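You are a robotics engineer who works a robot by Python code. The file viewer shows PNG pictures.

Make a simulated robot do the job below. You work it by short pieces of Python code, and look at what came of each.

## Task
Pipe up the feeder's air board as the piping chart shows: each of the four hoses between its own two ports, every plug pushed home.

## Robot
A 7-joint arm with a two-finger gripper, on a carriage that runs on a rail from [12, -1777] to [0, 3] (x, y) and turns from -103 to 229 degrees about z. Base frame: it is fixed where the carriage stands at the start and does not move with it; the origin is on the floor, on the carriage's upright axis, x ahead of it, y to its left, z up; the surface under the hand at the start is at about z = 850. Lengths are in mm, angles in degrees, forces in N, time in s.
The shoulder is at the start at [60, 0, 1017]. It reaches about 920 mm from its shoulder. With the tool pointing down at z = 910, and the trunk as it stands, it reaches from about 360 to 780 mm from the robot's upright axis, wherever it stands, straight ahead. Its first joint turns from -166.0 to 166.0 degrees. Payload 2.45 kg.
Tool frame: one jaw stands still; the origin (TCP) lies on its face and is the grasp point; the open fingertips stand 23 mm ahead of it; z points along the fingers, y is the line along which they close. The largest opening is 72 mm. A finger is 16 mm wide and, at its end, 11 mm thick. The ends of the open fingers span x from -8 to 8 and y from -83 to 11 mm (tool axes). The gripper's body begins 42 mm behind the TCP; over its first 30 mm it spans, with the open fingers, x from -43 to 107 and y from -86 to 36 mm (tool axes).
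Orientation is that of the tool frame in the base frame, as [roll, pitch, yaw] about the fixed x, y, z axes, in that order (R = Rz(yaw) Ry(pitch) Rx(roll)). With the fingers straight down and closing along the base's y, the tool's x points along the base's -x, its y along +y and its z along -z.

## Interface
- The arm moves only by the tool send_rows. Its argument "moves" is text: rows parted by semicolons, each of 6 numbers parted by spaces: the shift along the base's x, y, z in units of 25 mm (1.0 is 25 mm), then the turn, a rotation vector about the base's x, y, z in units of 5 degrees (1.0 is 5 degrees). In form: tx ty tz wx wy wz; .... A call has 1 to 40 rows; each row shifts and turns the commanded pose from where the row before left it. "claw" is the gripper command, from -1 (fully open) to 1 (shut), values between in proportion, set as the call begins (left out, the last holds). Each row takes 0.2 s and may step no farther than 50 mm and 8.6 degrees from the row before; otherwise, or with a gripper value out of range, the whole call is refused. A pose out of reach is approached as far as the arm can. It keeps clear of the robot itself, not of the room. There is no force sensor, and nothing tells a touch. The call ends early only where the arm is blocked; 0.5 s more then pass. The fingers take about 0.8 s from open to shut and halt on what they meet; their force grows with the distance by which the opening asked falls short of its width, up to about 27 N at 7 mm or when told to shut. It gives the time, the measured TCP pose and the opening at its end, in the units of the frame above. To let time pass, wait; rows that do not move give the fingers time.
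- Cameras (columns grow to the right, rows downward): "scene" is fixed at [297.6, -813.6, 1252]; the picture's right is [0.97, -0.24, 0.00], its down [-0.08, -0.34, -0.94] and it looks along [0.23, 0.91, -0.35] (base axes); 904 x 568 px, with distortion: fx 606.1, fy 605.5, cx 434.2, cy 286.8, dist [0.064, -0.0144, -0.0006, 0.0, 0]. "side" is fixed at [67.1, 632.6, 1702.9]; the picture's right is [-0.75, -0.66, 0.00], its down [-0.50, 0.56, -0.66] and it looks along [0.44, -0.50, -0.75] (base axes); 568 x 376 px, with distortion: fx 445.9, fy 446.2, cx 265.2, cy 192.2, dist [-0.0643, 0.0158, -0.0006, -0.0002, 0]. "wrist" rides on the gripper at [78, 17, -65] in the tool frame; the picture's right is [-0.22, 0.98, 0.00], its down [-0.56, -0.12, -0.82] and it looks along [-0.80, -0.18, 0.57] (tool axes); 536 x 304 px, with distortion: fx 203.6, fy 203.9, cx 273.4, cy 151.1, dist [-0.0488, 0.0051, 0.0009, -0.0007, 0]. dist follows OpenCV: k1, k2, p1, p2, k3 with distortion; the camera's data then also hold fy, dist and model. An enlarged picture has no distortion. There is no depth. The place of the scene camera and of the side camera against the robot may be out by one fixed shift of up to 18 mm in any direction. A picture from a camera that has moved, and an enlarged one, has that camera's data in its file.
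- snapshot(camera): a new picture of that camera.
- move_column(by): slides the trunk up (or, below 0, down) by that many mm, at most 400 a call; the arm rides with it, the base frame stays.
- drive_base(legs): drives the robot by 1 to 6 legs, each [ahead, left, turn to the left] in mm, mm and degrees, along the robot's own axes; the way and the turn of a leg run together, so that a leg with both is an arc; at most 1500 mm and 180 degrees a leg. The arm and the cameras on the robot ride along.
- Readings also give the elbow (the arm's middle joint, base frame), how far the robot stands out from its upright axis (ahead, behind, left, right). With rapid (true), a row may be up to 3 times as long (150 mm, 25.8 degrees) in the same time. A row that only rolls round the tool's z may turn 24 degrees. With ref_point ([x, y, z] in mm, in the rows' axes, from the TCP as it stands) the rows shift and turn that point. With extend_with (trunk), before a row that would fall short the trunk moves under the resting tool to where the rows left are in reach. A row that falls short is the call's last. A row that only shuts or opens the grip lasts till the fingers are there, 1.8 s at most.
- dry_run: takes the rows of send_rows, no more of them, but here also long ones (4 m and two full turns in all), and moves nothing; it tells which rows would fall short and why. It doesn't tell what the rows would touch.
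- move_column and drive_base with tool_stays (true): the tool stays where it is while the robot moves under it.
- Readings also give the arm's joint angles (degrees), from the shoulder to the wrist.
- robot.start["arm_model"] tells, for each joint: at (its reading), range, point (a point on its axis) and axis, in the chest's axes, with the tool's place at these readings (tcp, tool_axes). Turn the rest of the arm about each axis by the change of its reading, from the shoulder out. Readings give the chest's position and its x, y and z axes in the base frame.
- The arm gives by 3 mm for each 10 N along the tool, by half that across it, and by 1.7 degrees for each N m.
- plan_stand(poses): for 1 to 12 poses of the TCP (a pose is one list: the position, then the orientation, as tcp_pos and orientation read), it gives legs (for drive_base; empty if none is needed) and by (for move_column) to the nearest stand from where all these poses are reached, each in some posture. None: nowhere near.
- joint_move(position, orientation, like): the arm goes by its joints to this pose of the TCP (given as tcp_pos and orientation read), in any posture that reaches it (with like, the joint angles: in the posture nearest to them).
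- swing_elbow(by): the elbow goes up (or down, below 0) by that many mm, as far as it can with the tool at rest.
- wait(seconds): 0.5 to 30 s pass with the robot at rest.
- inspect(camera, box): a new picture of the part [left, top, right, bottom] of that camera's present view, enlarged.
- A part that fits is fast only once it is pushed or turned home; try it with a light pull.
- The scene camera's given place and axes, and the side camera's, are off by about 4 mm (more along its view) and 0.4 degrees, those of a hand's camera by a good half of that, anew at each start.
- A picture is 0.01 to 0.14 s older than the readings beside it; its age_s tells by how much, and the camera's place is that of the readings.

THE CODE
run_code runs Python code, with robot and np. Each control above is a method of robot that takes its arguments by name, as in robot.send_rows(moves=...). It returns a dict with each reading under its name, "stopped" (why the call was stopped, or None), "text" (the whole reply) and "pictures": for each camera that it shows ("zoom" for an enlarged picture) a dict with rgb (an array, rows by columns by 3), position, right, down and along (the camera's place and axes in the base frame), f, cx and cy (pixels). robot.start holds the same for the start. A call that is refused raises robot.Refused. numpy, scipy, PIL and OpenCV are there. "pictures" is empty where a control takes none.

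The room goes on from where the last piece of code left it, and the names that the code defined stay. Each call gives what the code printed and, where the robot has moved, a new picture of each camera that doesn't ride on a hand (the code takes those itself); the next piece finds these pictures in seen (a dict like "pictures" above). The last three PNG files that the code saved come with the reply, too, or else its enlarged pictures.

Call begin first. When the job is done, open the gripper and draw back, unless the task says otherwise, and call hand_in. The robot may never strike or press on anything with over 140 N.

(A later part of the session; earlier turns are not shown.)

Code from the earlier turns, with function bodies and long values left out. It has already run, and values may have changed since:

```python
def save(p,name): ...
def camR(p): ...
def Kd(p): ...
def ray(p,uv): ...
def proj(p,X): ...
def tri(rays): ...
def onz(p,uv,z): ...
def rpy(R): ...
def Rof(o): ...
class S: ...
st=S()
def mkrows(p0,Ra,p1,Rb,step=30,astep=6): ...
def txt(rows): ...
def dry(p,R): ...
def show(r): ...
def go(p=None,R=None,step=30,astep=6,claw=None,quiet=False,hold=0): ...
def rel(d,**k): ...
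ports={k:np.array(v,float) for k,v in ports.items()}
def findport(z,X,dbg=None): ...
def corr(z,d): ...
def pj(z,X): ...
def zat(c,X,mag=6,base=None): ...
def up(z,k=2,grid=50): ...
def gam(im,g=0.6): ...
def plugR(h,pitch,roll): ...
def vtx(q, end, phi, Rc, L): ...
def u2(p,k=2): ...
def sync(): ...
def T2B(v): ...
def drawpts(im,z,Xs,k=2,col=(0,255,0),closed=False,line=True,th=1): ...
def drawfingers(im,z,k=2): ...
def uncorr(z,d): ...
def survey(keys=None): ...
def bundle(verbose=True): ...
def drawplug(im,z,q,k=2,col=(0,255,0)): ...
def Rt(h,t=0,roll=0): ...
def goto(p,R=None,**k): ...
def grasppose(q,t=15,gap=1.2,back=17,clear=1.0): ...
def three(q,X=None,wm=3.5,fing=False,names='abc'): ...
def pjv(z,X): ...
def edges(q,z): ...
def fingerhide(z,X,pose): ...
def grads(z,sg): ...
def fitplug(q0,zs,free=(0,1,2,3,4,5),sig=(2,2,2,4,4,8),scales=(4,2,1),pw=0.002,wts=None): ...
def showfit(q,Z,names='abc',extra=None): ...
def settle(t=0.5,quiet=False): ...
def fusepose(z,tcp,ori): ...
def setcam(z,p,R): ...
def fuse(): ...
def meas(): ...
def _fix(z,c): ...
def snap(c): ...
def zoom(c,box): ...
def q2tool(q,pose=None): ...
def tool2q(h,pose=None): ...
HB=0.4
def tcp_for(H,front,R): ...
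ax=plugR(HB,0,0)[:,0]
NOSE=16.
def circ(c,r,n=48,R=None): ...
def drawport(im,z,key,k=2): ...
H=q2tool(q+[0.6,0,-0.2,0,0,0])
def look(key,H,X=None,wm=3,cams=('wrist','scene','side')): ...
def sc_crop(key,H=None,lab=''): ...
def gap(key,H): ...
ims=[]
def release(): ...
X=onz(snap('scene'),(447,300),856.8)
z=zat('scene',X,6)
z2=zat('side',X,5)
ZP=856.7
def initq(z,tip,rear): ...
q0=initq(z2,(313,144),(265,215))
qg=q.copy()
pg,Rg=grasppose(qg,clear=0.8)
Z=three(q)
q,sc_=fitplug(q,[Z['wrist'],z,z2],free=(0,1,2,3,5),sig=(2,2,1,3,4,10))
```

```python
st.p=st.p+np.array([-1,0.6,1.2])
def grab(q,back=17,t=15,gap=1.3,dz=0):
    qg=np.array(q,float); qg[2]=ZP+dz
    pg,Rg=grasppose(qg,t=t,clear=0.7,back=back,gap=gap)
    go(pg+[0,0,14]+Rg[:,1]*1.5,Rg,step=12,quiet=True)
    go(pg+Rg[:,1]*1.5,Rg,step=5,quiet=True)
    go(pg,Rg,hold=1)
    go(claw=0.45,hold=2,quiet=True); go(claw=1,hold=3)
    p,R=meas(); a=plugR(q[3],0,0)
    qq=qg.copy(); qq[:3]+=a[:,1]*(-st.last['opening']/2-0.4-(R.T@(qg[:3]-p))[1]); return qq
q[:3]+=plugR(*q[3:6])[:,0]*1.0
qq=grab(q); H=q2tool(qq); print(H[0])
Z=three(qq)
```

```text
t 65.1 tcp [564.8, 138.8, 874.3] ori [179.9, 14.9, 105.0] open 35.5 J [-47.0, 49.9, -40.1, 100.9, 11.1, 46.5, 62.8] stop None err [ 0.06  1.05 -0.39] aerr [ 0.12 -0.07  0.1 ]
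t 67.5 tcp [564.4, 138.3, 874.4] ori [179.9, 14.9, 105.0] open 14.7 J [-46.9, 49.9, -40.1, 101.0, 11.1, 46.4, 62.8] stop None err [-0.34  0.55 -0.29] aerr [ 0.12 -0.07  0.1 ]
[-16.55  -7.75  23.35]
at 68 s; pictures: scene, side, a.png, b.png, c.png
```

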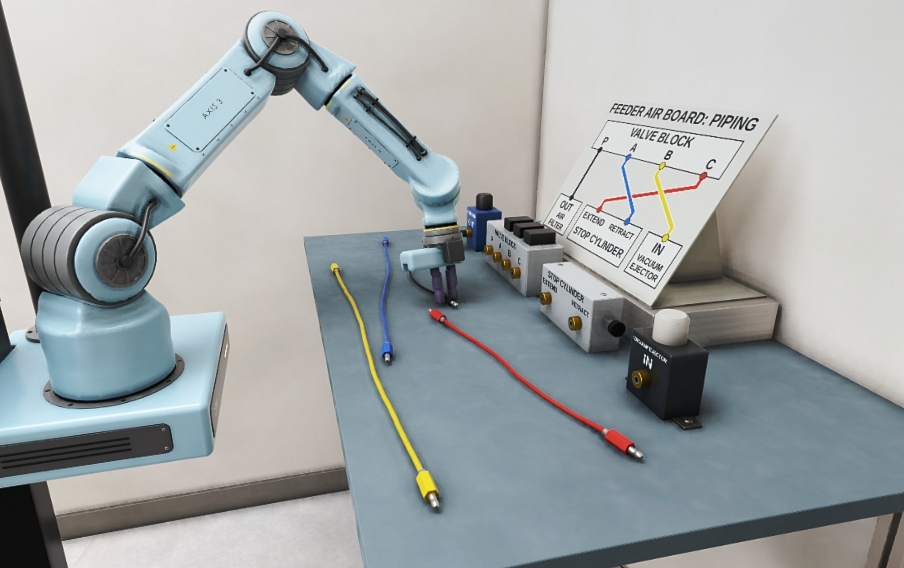

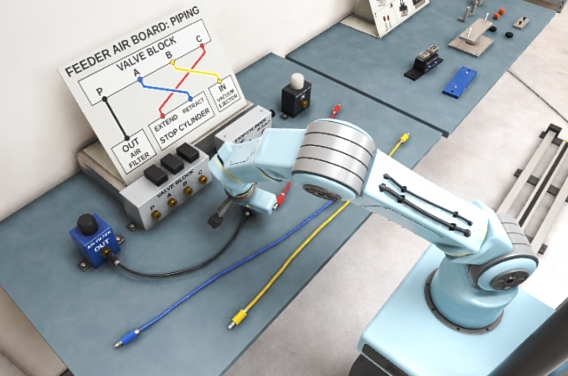

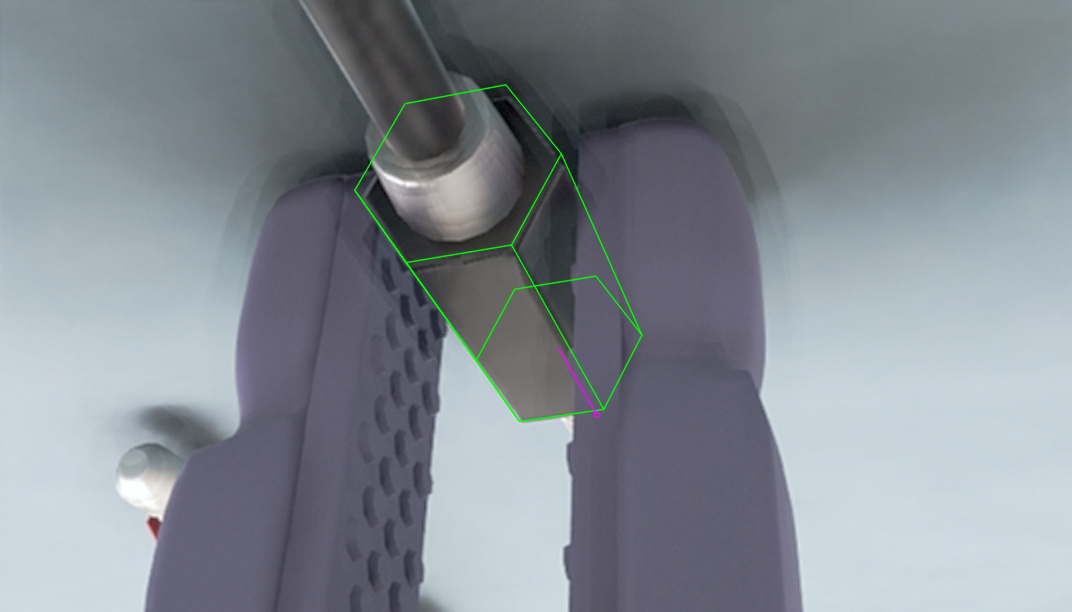

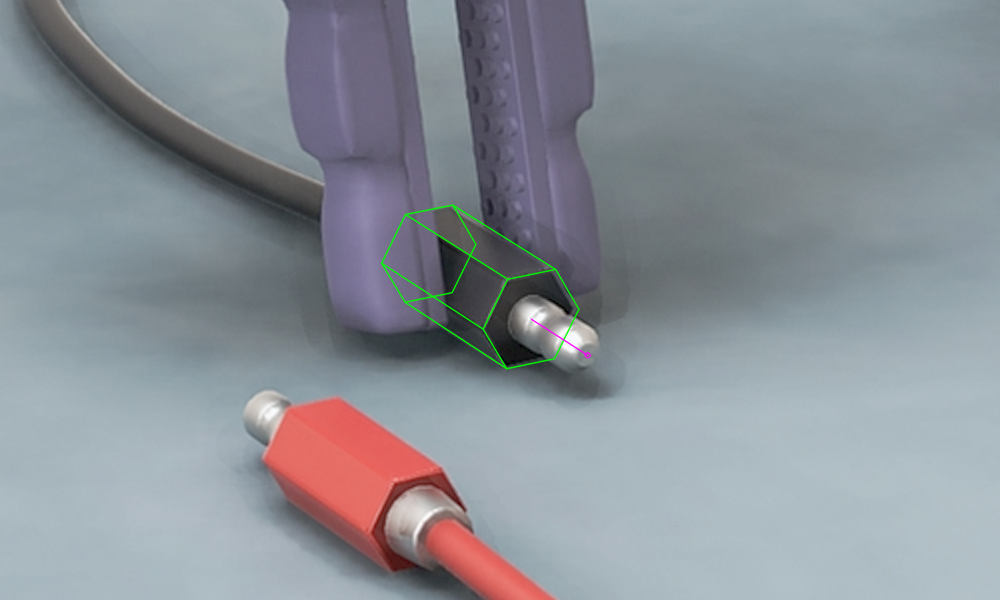

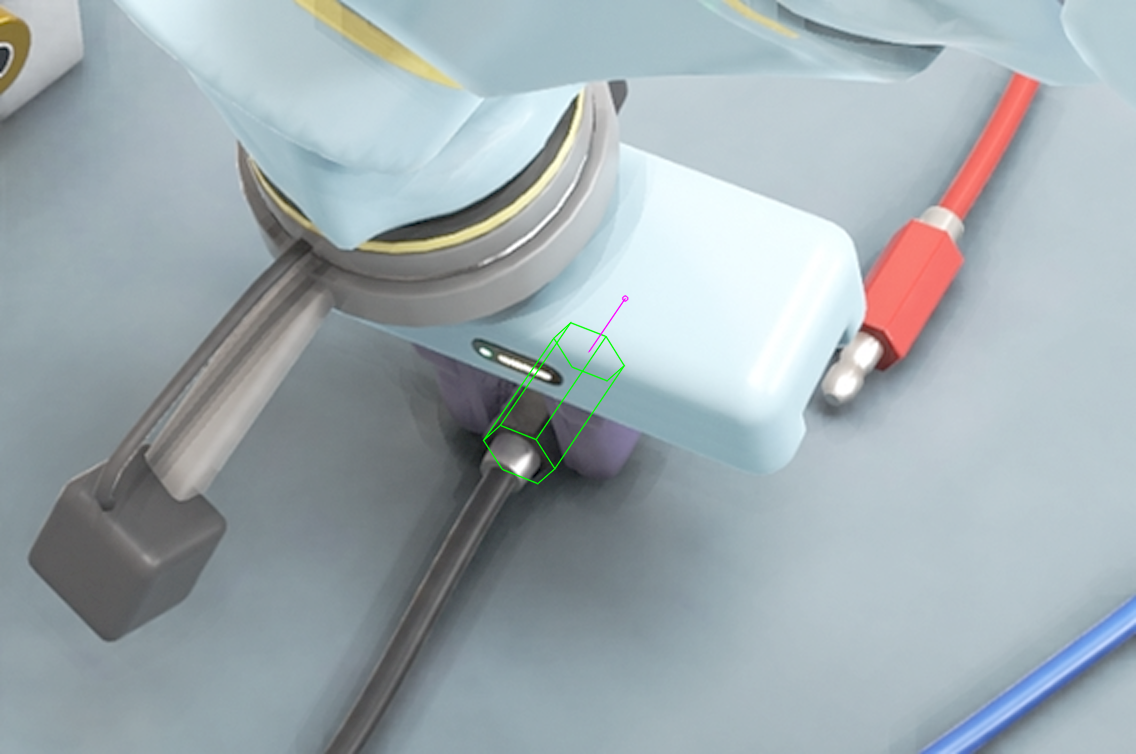

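```python
rel([0,8,36],step=12,quiet=True)
go([585,225,912],Rt(-40,15),step=14,astep=5,quiet=True)
R=Rt(HB,15); pt=tcp_for(H,ports['P']-ax*45,R)
go(pt,R,step=14,astep=5,quiet=True)
go(pt+ax*22,R,step=8,hold=2)
Z=look('P',H)
```

```text
t 74.2 tcp [643.7, 315.0, 905.9] ori [179.6, 15.3, -179.7] open 14.7 J [-38.4, 51.6, -14.7, 76.0, -5.5, 46.5, 13.4] stop None err [0.57 1.08 1.34] aerr [ 0.39 -0.3   0.  ]
front face rel. port [-22.17   1.59   0.99] angles [0.28 0.35 0.38]
at 74 s; pictures: scene, side, a.png, b.png, c.png
```

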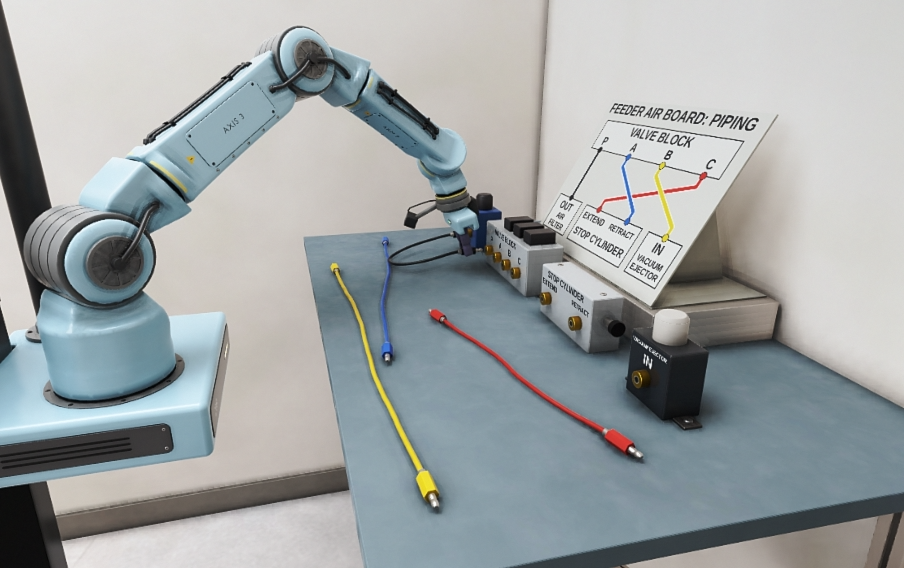

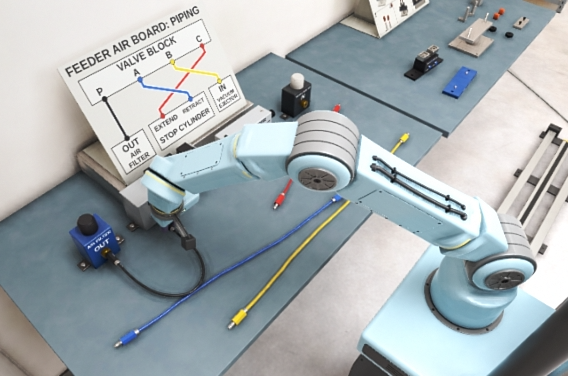

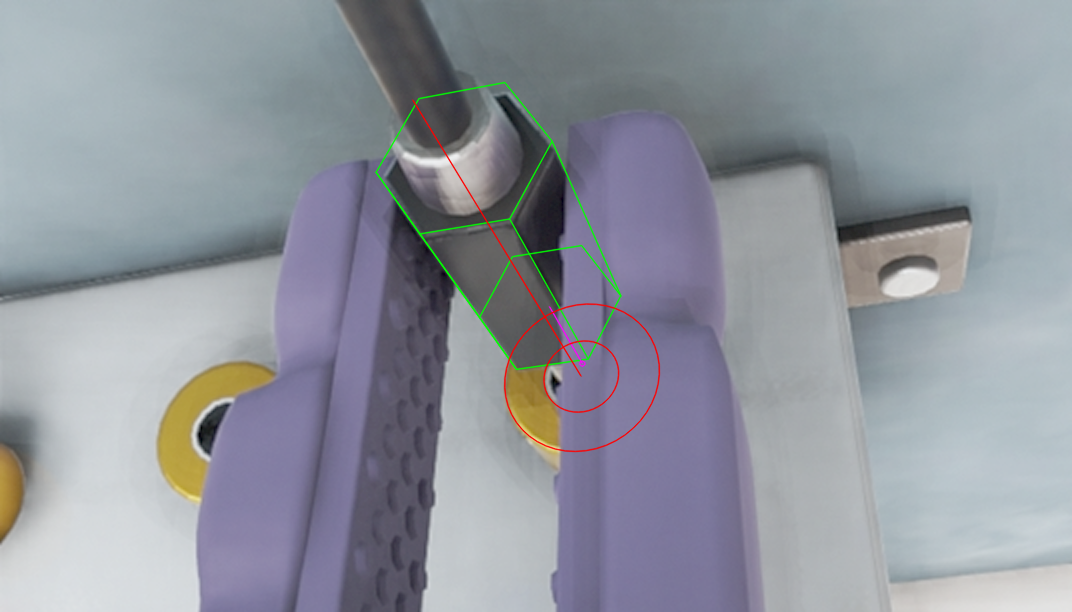

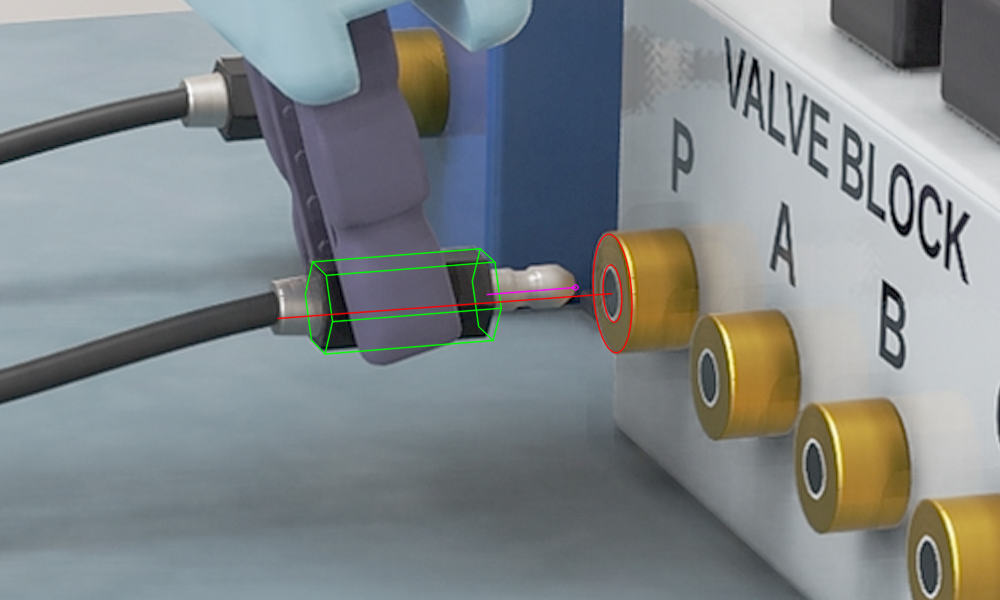

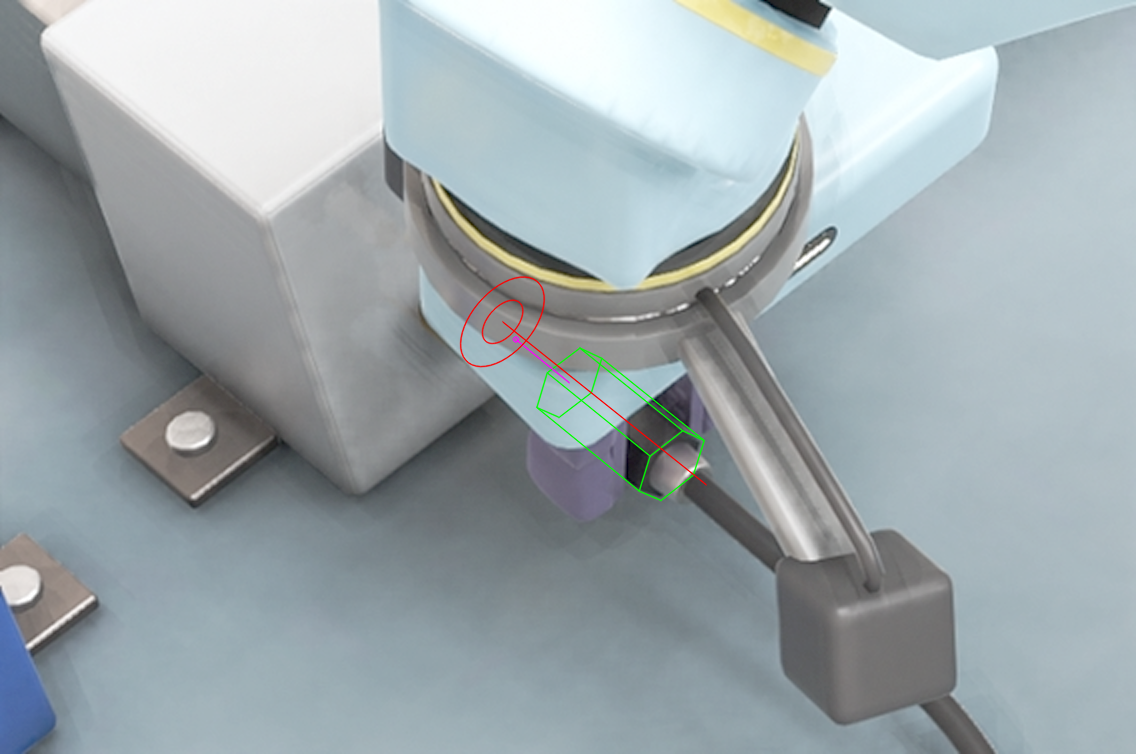

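```python
rel(ax*4+[0,-1.5,-1.6],step=4,hold=2)
Z=look('P',H,cams=('wrist','scene'))
```

```text
t 75.0 tcp [648.3, 312.5, 903.9] ori [179.5, 15.3, -179.7] open 14.7 J [-38.0, 52.0, -14.5, 75.5, -5.5, 46.6, 13.1] stop None err [1.17 0.05 0.94] aerr [ 0.48 -0.3   0.03]
front face rel. port [-18.08  -0.85  -1.46] angles [0.27 0.37 0.46]
at 75 s; pictures: scene, side, a.png, b.png
```

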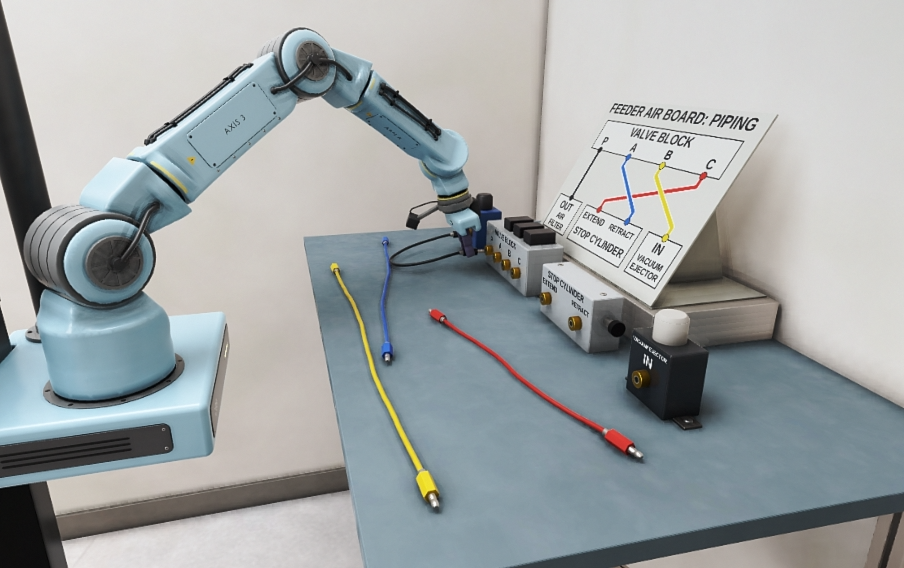

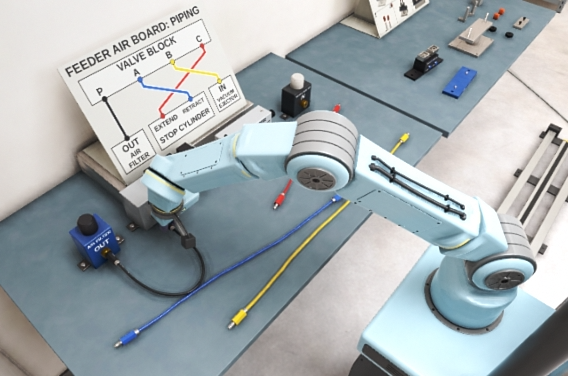

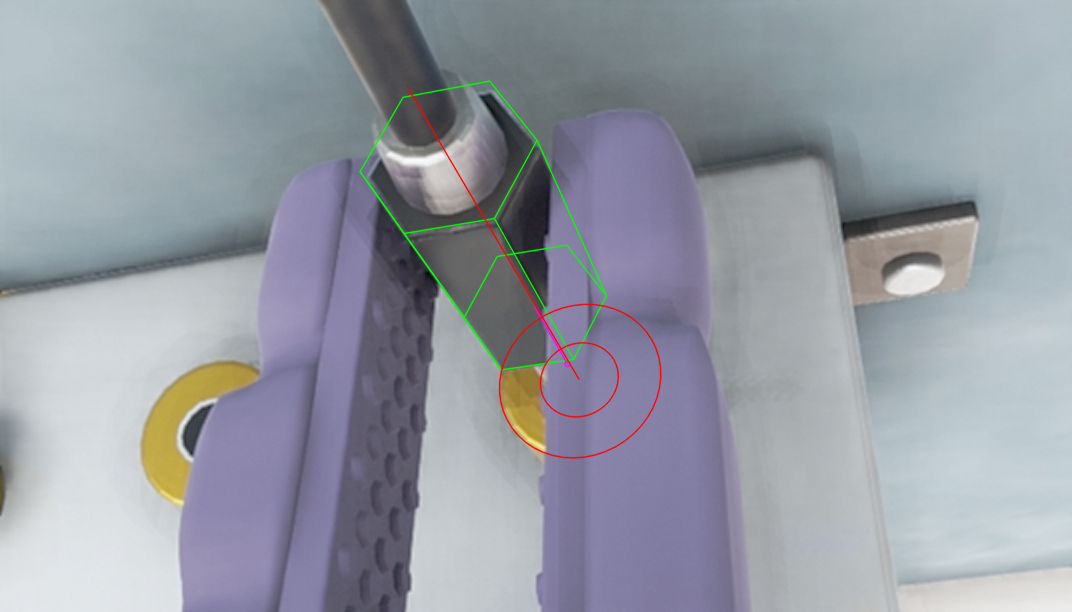

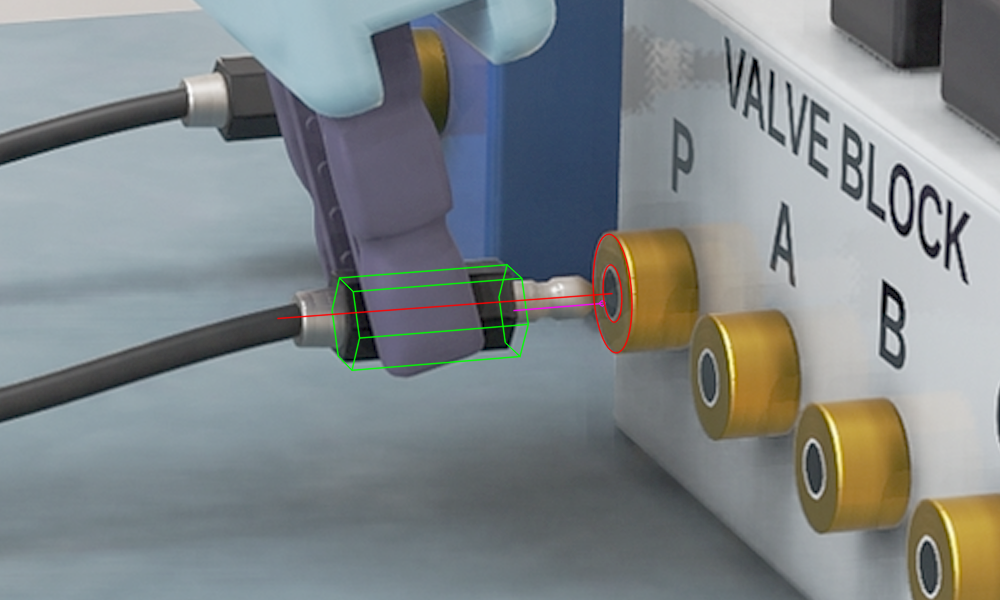

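```python
def push(key,H,steps,name='c.png'):
    ims=[]
    for d in steps:
        rel(ax*d,step=2,hold=2); g=gap(key,H); print('  gap',g); ims.append(sc_crop(key,lab=key+' '+str(g)))
    save(np.vstack(ims),name)
rel([0,0.2,0],quiet=True)
push('P',H,(11,8,3.5))
```

```text
t 77.0 tcp [655.5, 314.4, 903.5] ori [179.5, 14.8, -179.8] open 14.7 J [-37.2, 53.2, -14.3, 72.7, -5.9, 48.6, 12.2] stop None err [-2.63  1.68  0.54] aerr [ 0.48  0.2  -0.07]
  gap [-10.35  -0.04  -1.16]
t 78.3 tcp [661.9, 314.7, 904.8] ori [179.6, 14.7, 180.0] open 14.7 J [-36.8, 54.1, -14.4, 70.6, -6.2, 50.4, 11.7] stop None err [-4.23  1.92  1.84] aerr [ 0.39  0.3  -0.3 ]
  gap [-4.17  0.11 -0.36]
t 79.2 tcp [666.4, 313.5, 904.1] ori [179.5, 14.9, -180.0] open 14.7 J [-36.5, 54.5, -14.3, 69.7, -6.3, 50.8, 11.4] stop None err [-3.23  0.7   1.14] aerr [ 0.48  0.1  -0.27]
  gap [ 0.11 -0.32  0.17]
at 79 s; pictures: scene, side, c.png
```

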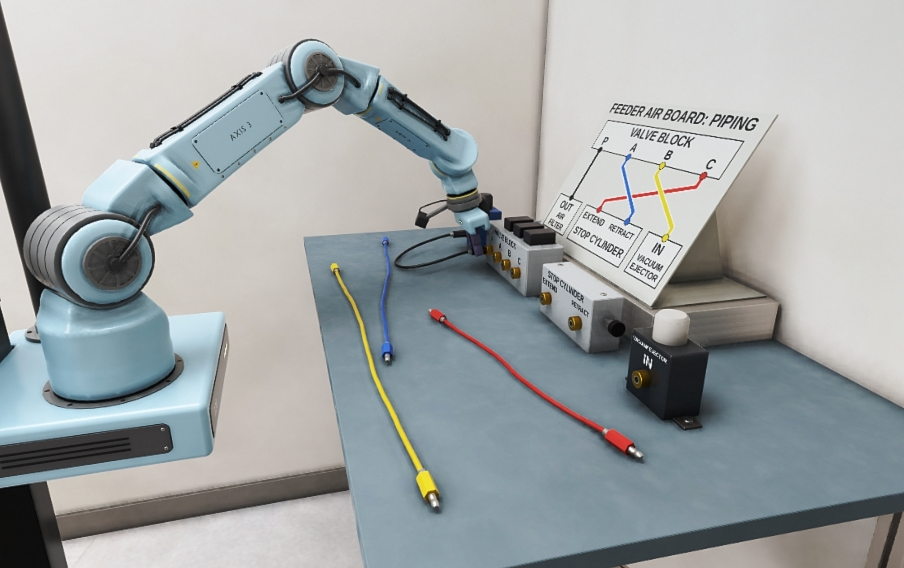

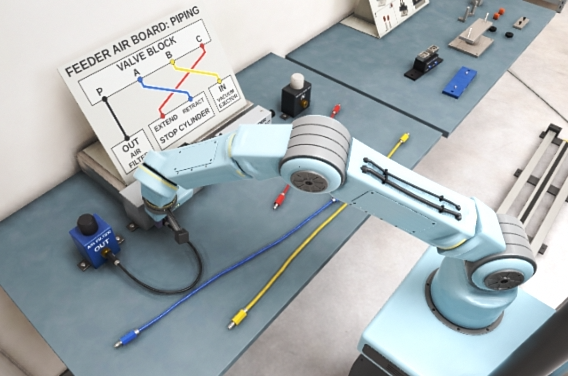

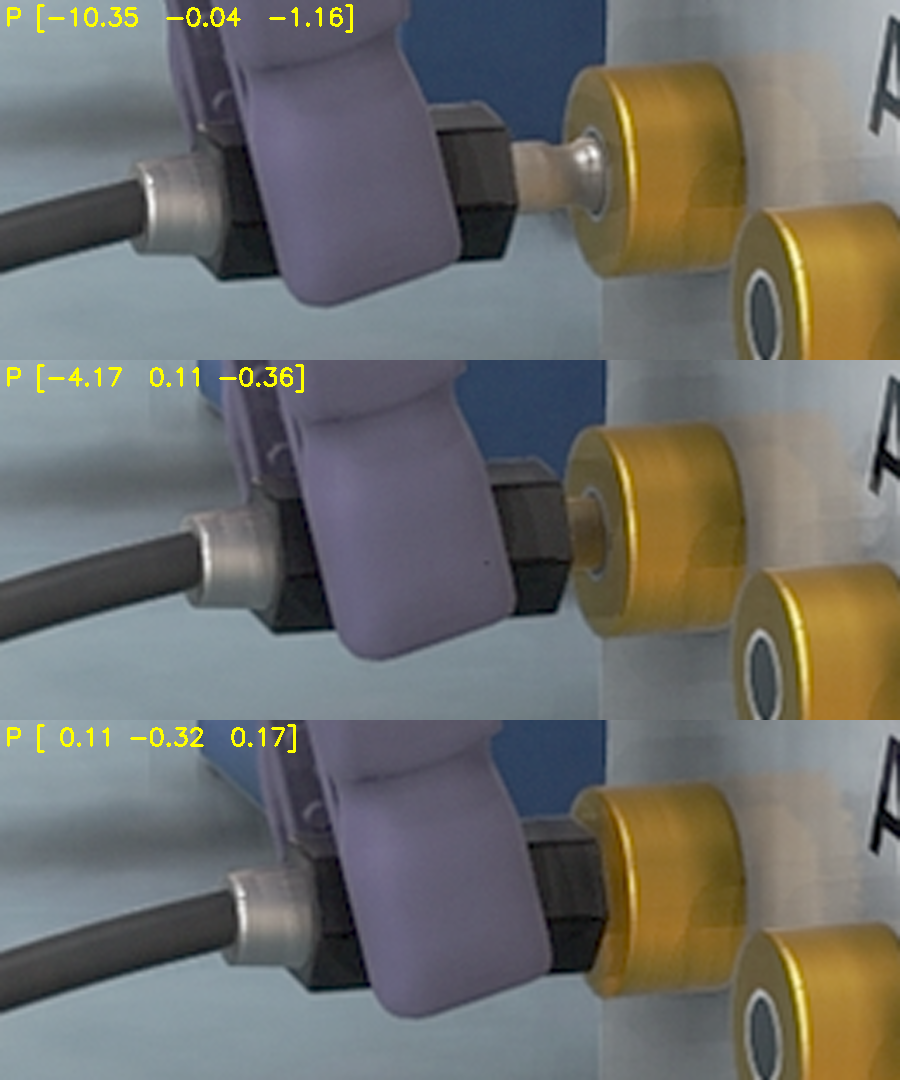

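```python
push('P',H,(3,2,-8.5))
```

```text
t 80.1 tcp [667.1, 314.8, 903.9] ori [179.6, 14.5, 180.0] open 14.7 J [-36.3, 54.9, -14.3, 69.0, -6.5, 51.6, 11.2] stop None err [-5.53  1.97  0.94] aerr [ 0.39  0.5  -0.3 ]
  gap [ 0.61  0.48 -0.4 ]
t 81.0 tcp [667.1, 315.0, 902.9] ori [179.6, 14.0, -179.9] open 14.7 J [-36.1, 55.2, -14.1, 68.2, -6.8, 52.7, 10.6] stop None err [-7.53  2.16 -0.06] aerr [ 0.38  1.   -0.2 ]
  gap [ 0.57  0.3  -0.83]
t 82.5 tcp [666.7, 314.7, 902.5] ori [179.6, 15.0, -179.5] open 14.7 J [-36.3, 54.5, -14.1, 69.8, -6.4, 50.5, 11.1] stop None err [ 0.57  1.92 -0.46] aerr [0.39 0.   0.2 ]
  gap [ 0.79  0.86 -1.25]
at 83 s; pictures: scene, side, c.png
```

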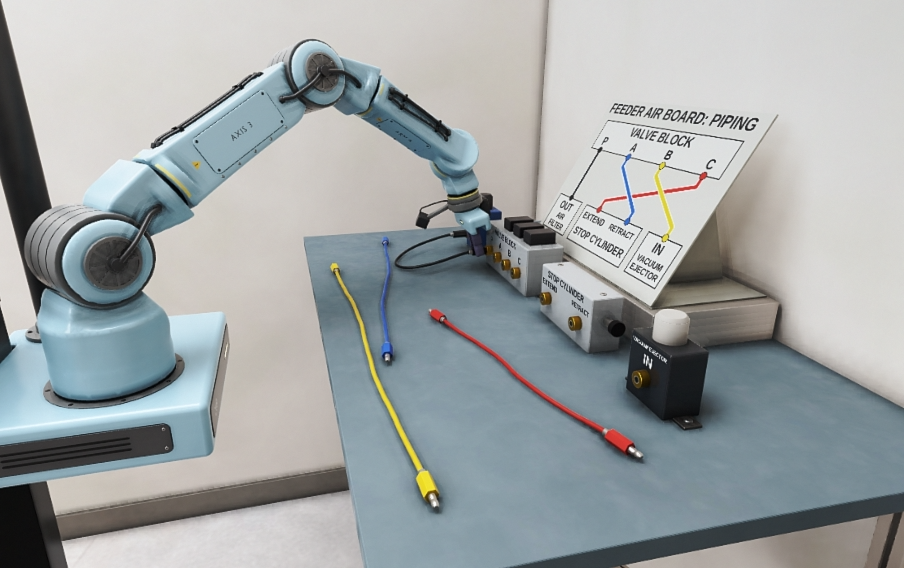

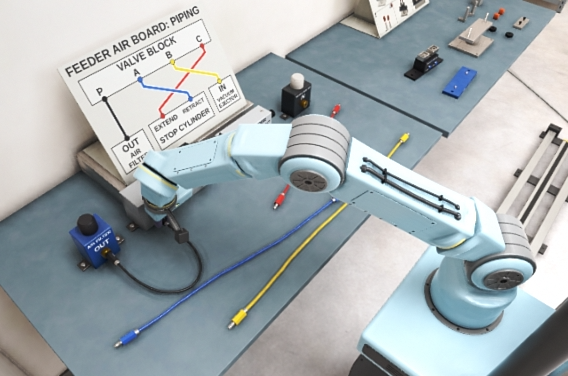

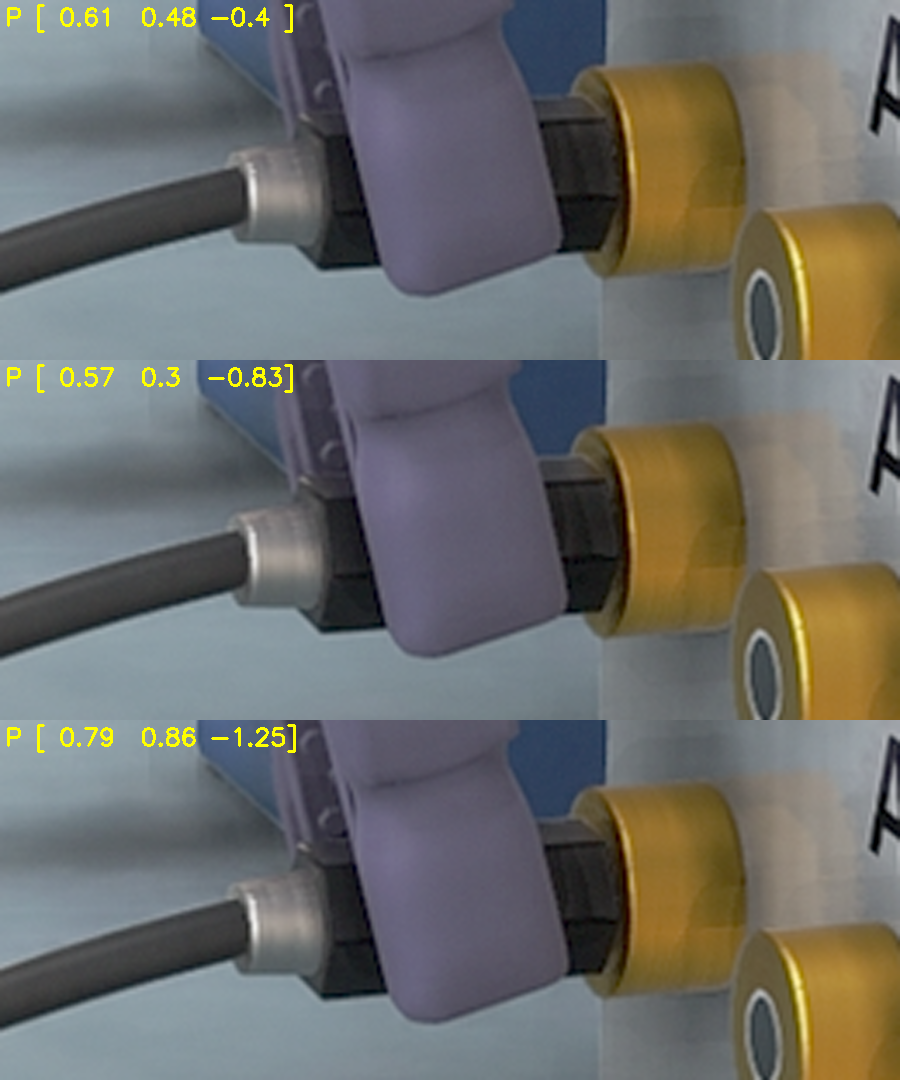

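```python
ims=[]
rel(-ax*2.5,step=2,hold=2); ims.append(sc_crop('P',lab='pull'))
rel(ax*3.3,step=2,hold=1,quiet=True)
release()
go([600,330,990],Rt(0,15),claw=0)
ims.append(sc_crop('P',lab='released')); save(np.vstack(ims),'c.png')
X=np.array([522,58,ZP])
z=zat('scene',X,6); save(gam(z['rgb']),'a.png')
z2=zat('side',X,5); save(gam(z2['rgb']),'b.png')
```

```text
t 83.4 tcp [667.0, 314.8, 903.0] ori [179.6, 15.4, -179.3] open 14.7 J [-36.5, 54.2, -14.2, 70.4, -6.3, 49.6, 11.3] stop None err [3.37 2.04 0.04] aerr [ 0.39 -0.4   0.4 ]
t 88.0 tcp [634.5, 317.4, 957.3] ori [179.7, 14.9, -179.5] open 26.3 J [-39.2, 47.0, -15.3, 75.3, -8.2, 53.2, 11.7] stop None err [-0.93  1.16  0.19] aerr [0.29 0.1  0.18]
t 88.9 tcp [600.0, 329.8, 990.4] ori [179.6, 14.9, 180.0] open 35.5 J [-43.5, 41.9, -16.8, 79.6, -9.7, 54.8, 14.8] stop None err [ 0.  -0.2  0.4] aerr [0.39 0.1  0.1 ]
at 89 s; pictures: scene, side, c.png, a.png, b.png
```

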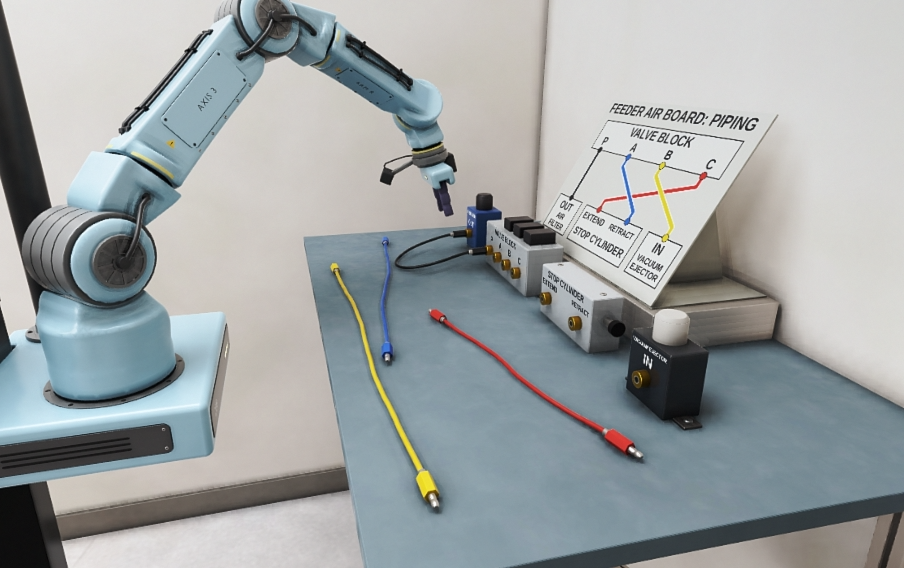

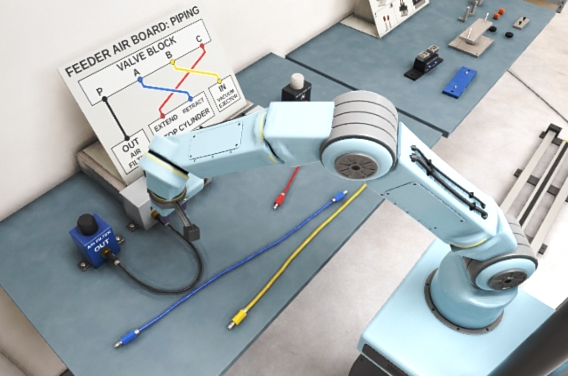

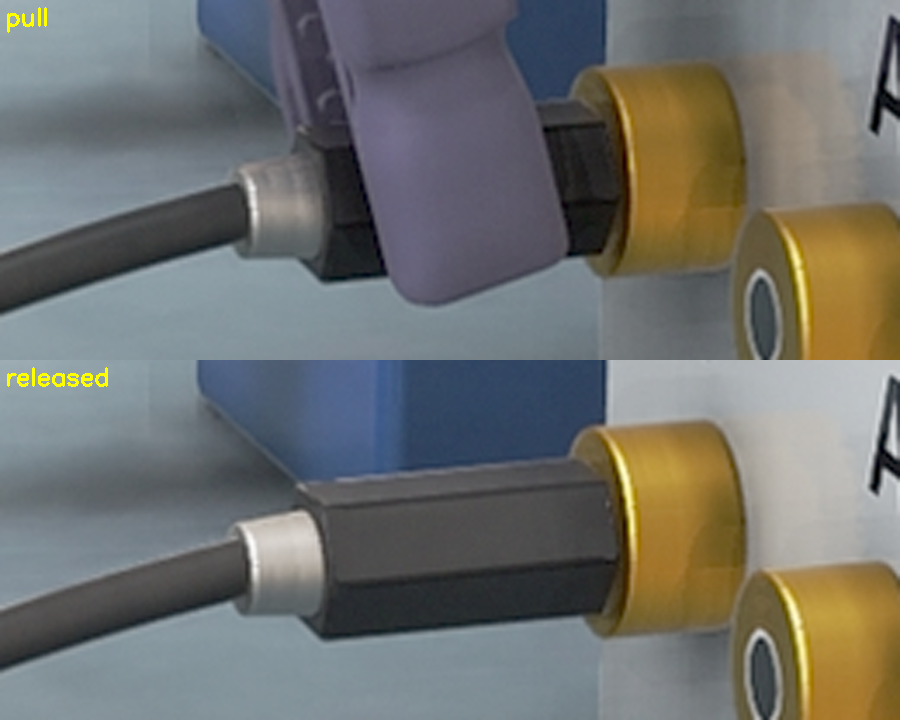

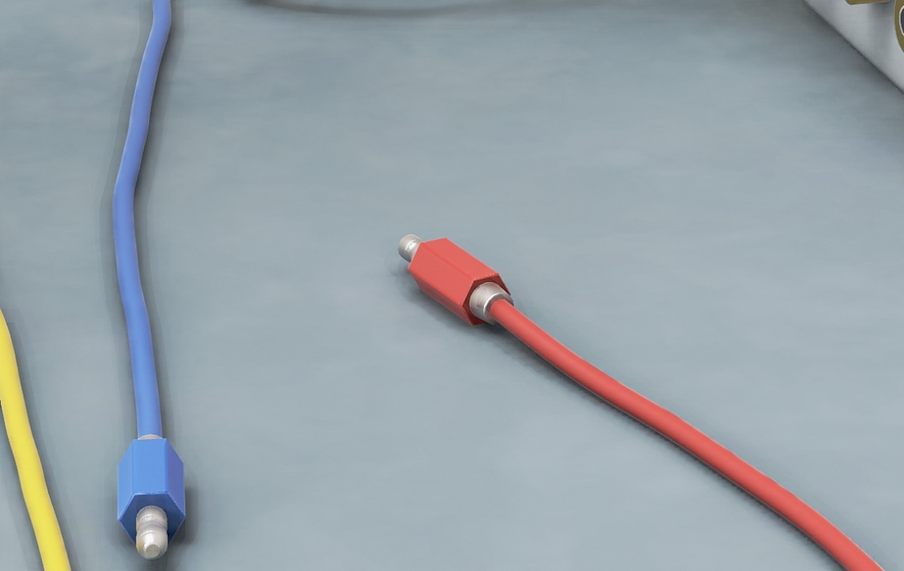

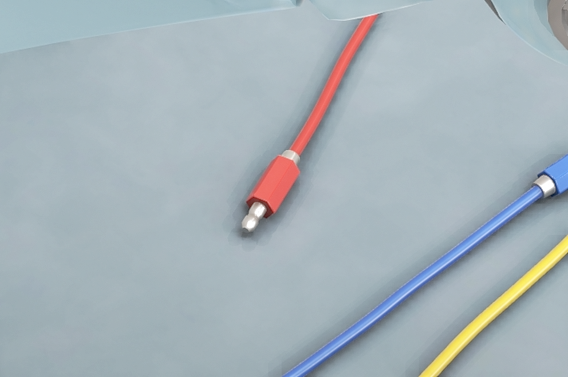

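```python
def hover(q,t=15,back=17,via=None):
    qg=q.copy(); qg[2]=ZP
    pg,Rg=grasppose(qg,t=t,clear=0.8,back=back); print(pg)
    if via is not None: go(*via,astep=7,quiet=True)
    go(np.r_[pg[:2],max(975,pg[2]+100)],Rg,astep=7,quiet=True)
    go(pg+[0,0,28]+Rg[:,1]*5,Rg,step=20,hold=2)
    return zat('wrist',q[:3]-plugR(*q[3:6])[:,0]*8,3.5)
q0=initq(z2,(246,231),(293,153)); print(q0)
q,sc_=fitplug(q0,[z,z2],free=(0,1,2,3,5),sig=(3,3,1,4,4,15)); print(q,sc_)
zw=hover(q,via=([560,150,990],Rt(50,15)))
qw,sc_=fitplug(np.r_[q[:2],ZP,q[3:]],[zw],free=(0,1,3),sig=(2,2,1,3,4,10)); print(qw,sc_)
showfit(qw,{'wrist':zw,'scene':z,'side':z2})
```

```text
len 55.9938680165033
[521.53  76.29 856.7  106.08   0.     0.  ]
[521.27  76.19 856.19 104.4    0.     1.3 ] 0.26000984631537993
[517.72  52.72 874.79]
t 94.0 tcp [513.1, 52.5, 903.4] ori [179.9, 14.9, -75.5] open 35.5 J [18.7, 36.8, 26.5, 113.6, -12.2, 41.3, -110.5] stop None err [0.23 1.03 0.61] aerr [-0.12  0.07  0.12]
[522.16  76.51 856.7  105.44   0.     1.3 ] 0.2766681205520139
at 94 s; pictures: scene, side, a.png, b.png, c.png
```

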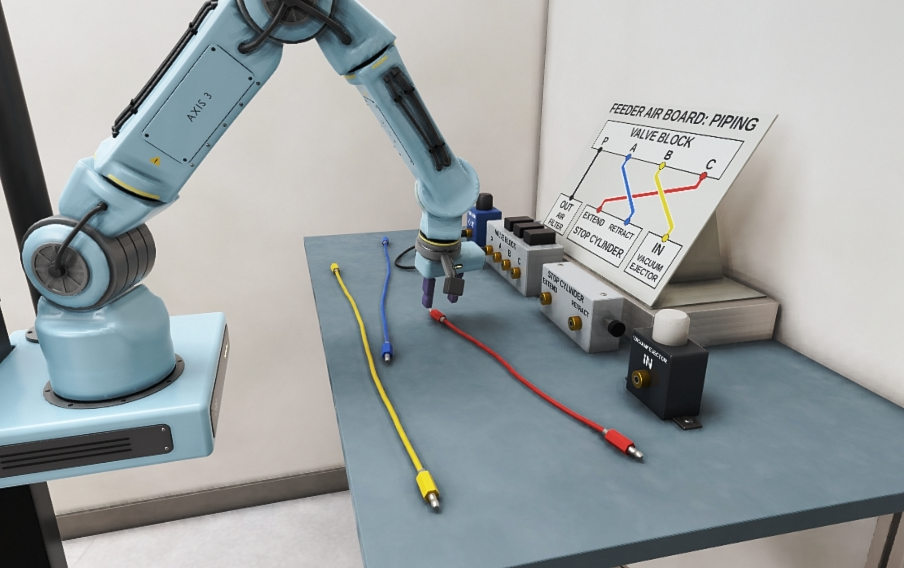

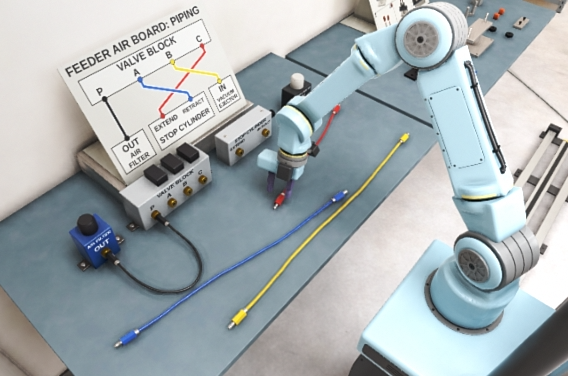

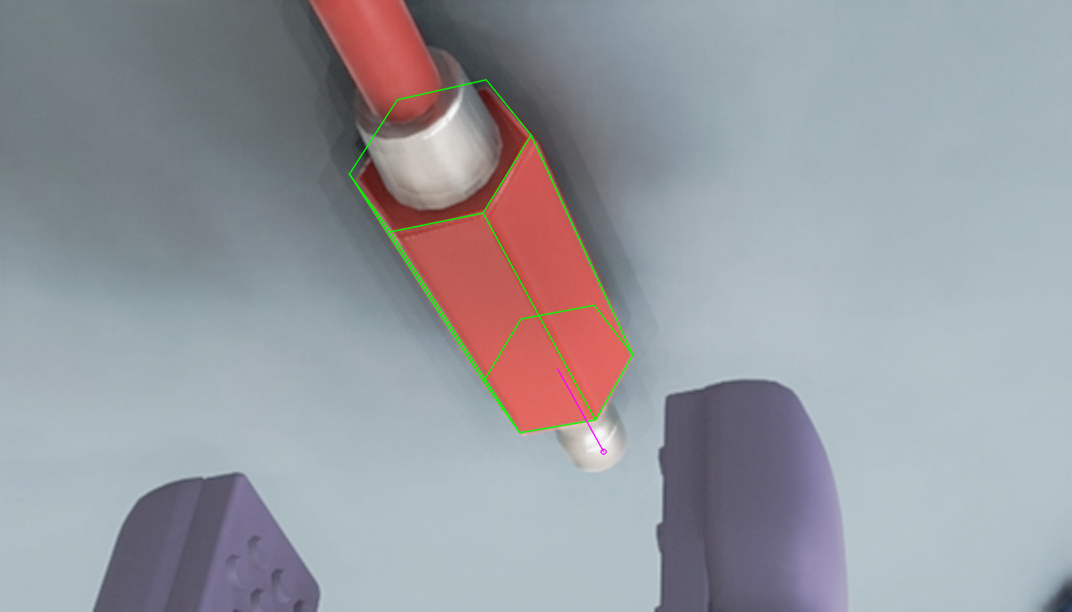

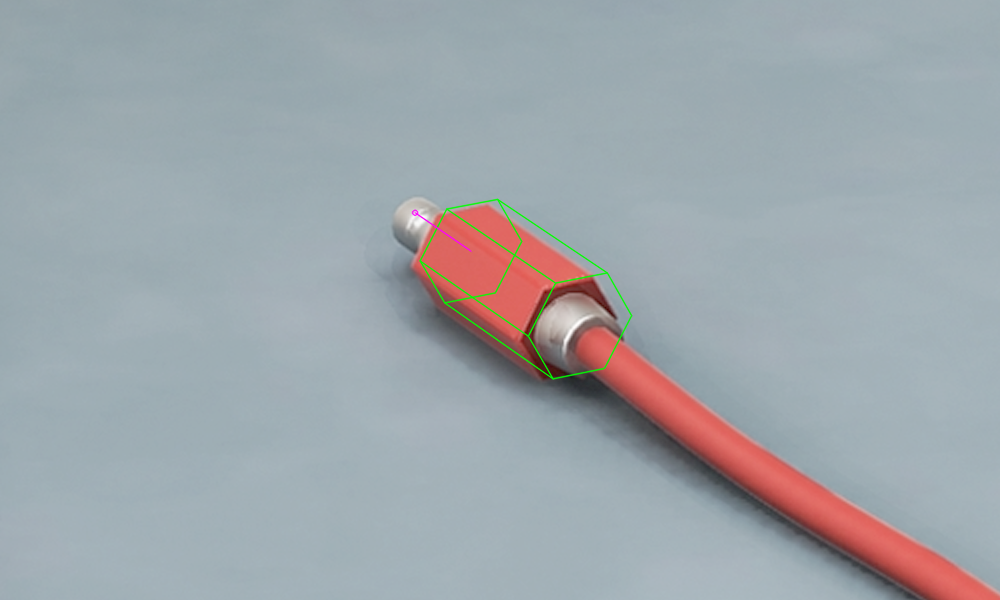

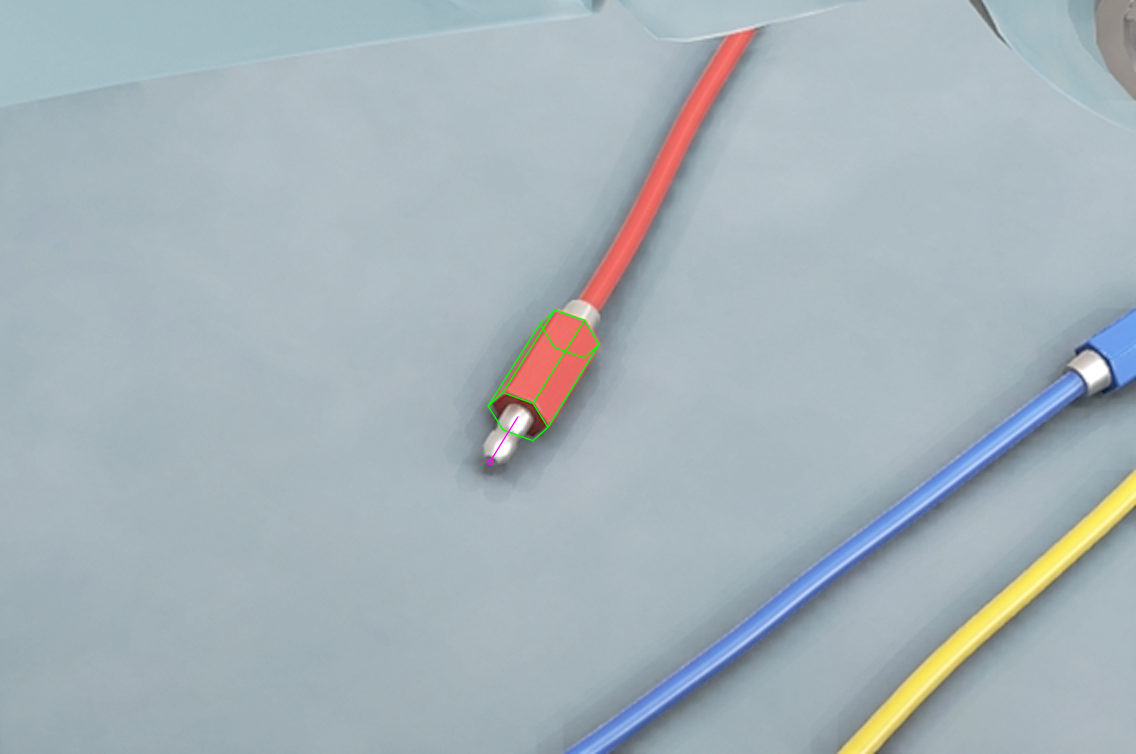

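```python
q=(q+qw)/2; q[5]=0
qq=grab(q); H=q2tool(qq); print(H[0])
rel([0,0,36],step=12,hold=1)
Z=three(tool2q(H))
```

```text
t 96.2 tcp [516.6, 54.4, 874.9] ori [179.9, 14.9, -75.1] open 35.5 J [17.7, 40.4, 25.4, 113.1, -12.7, 38.0, -109.5] stop None err [-1.67  1.55  0.21] aerr [-0.12  0.07  0.  ]
t 98.6 tcp [516.6, 54.4, 874.9] ori [179.9, 14.9, -75.1] open 14.5 J [17.7, 40.4, 25.4, 113.1, -12.7, 38.0, -109.5] stop None err [-1.67  1.55  0.21] aerr [-0.12  0.07  0.  ]
[-15.71  -7.65  23.11]
t 99.7 tcp [518.2, 54.4, 909.9] ori [179.9, 14.9, -75.1] open 14.5 J [18.9, 36.5, 27.1, 112.3, -13.0, 43.5, -111.0] stop None err [-0.07  1.55 -0.79] aerr [-0.12  0.07  0.  ]
at 100 s; pictures: scene, side, a.png, b.png, c.png
```

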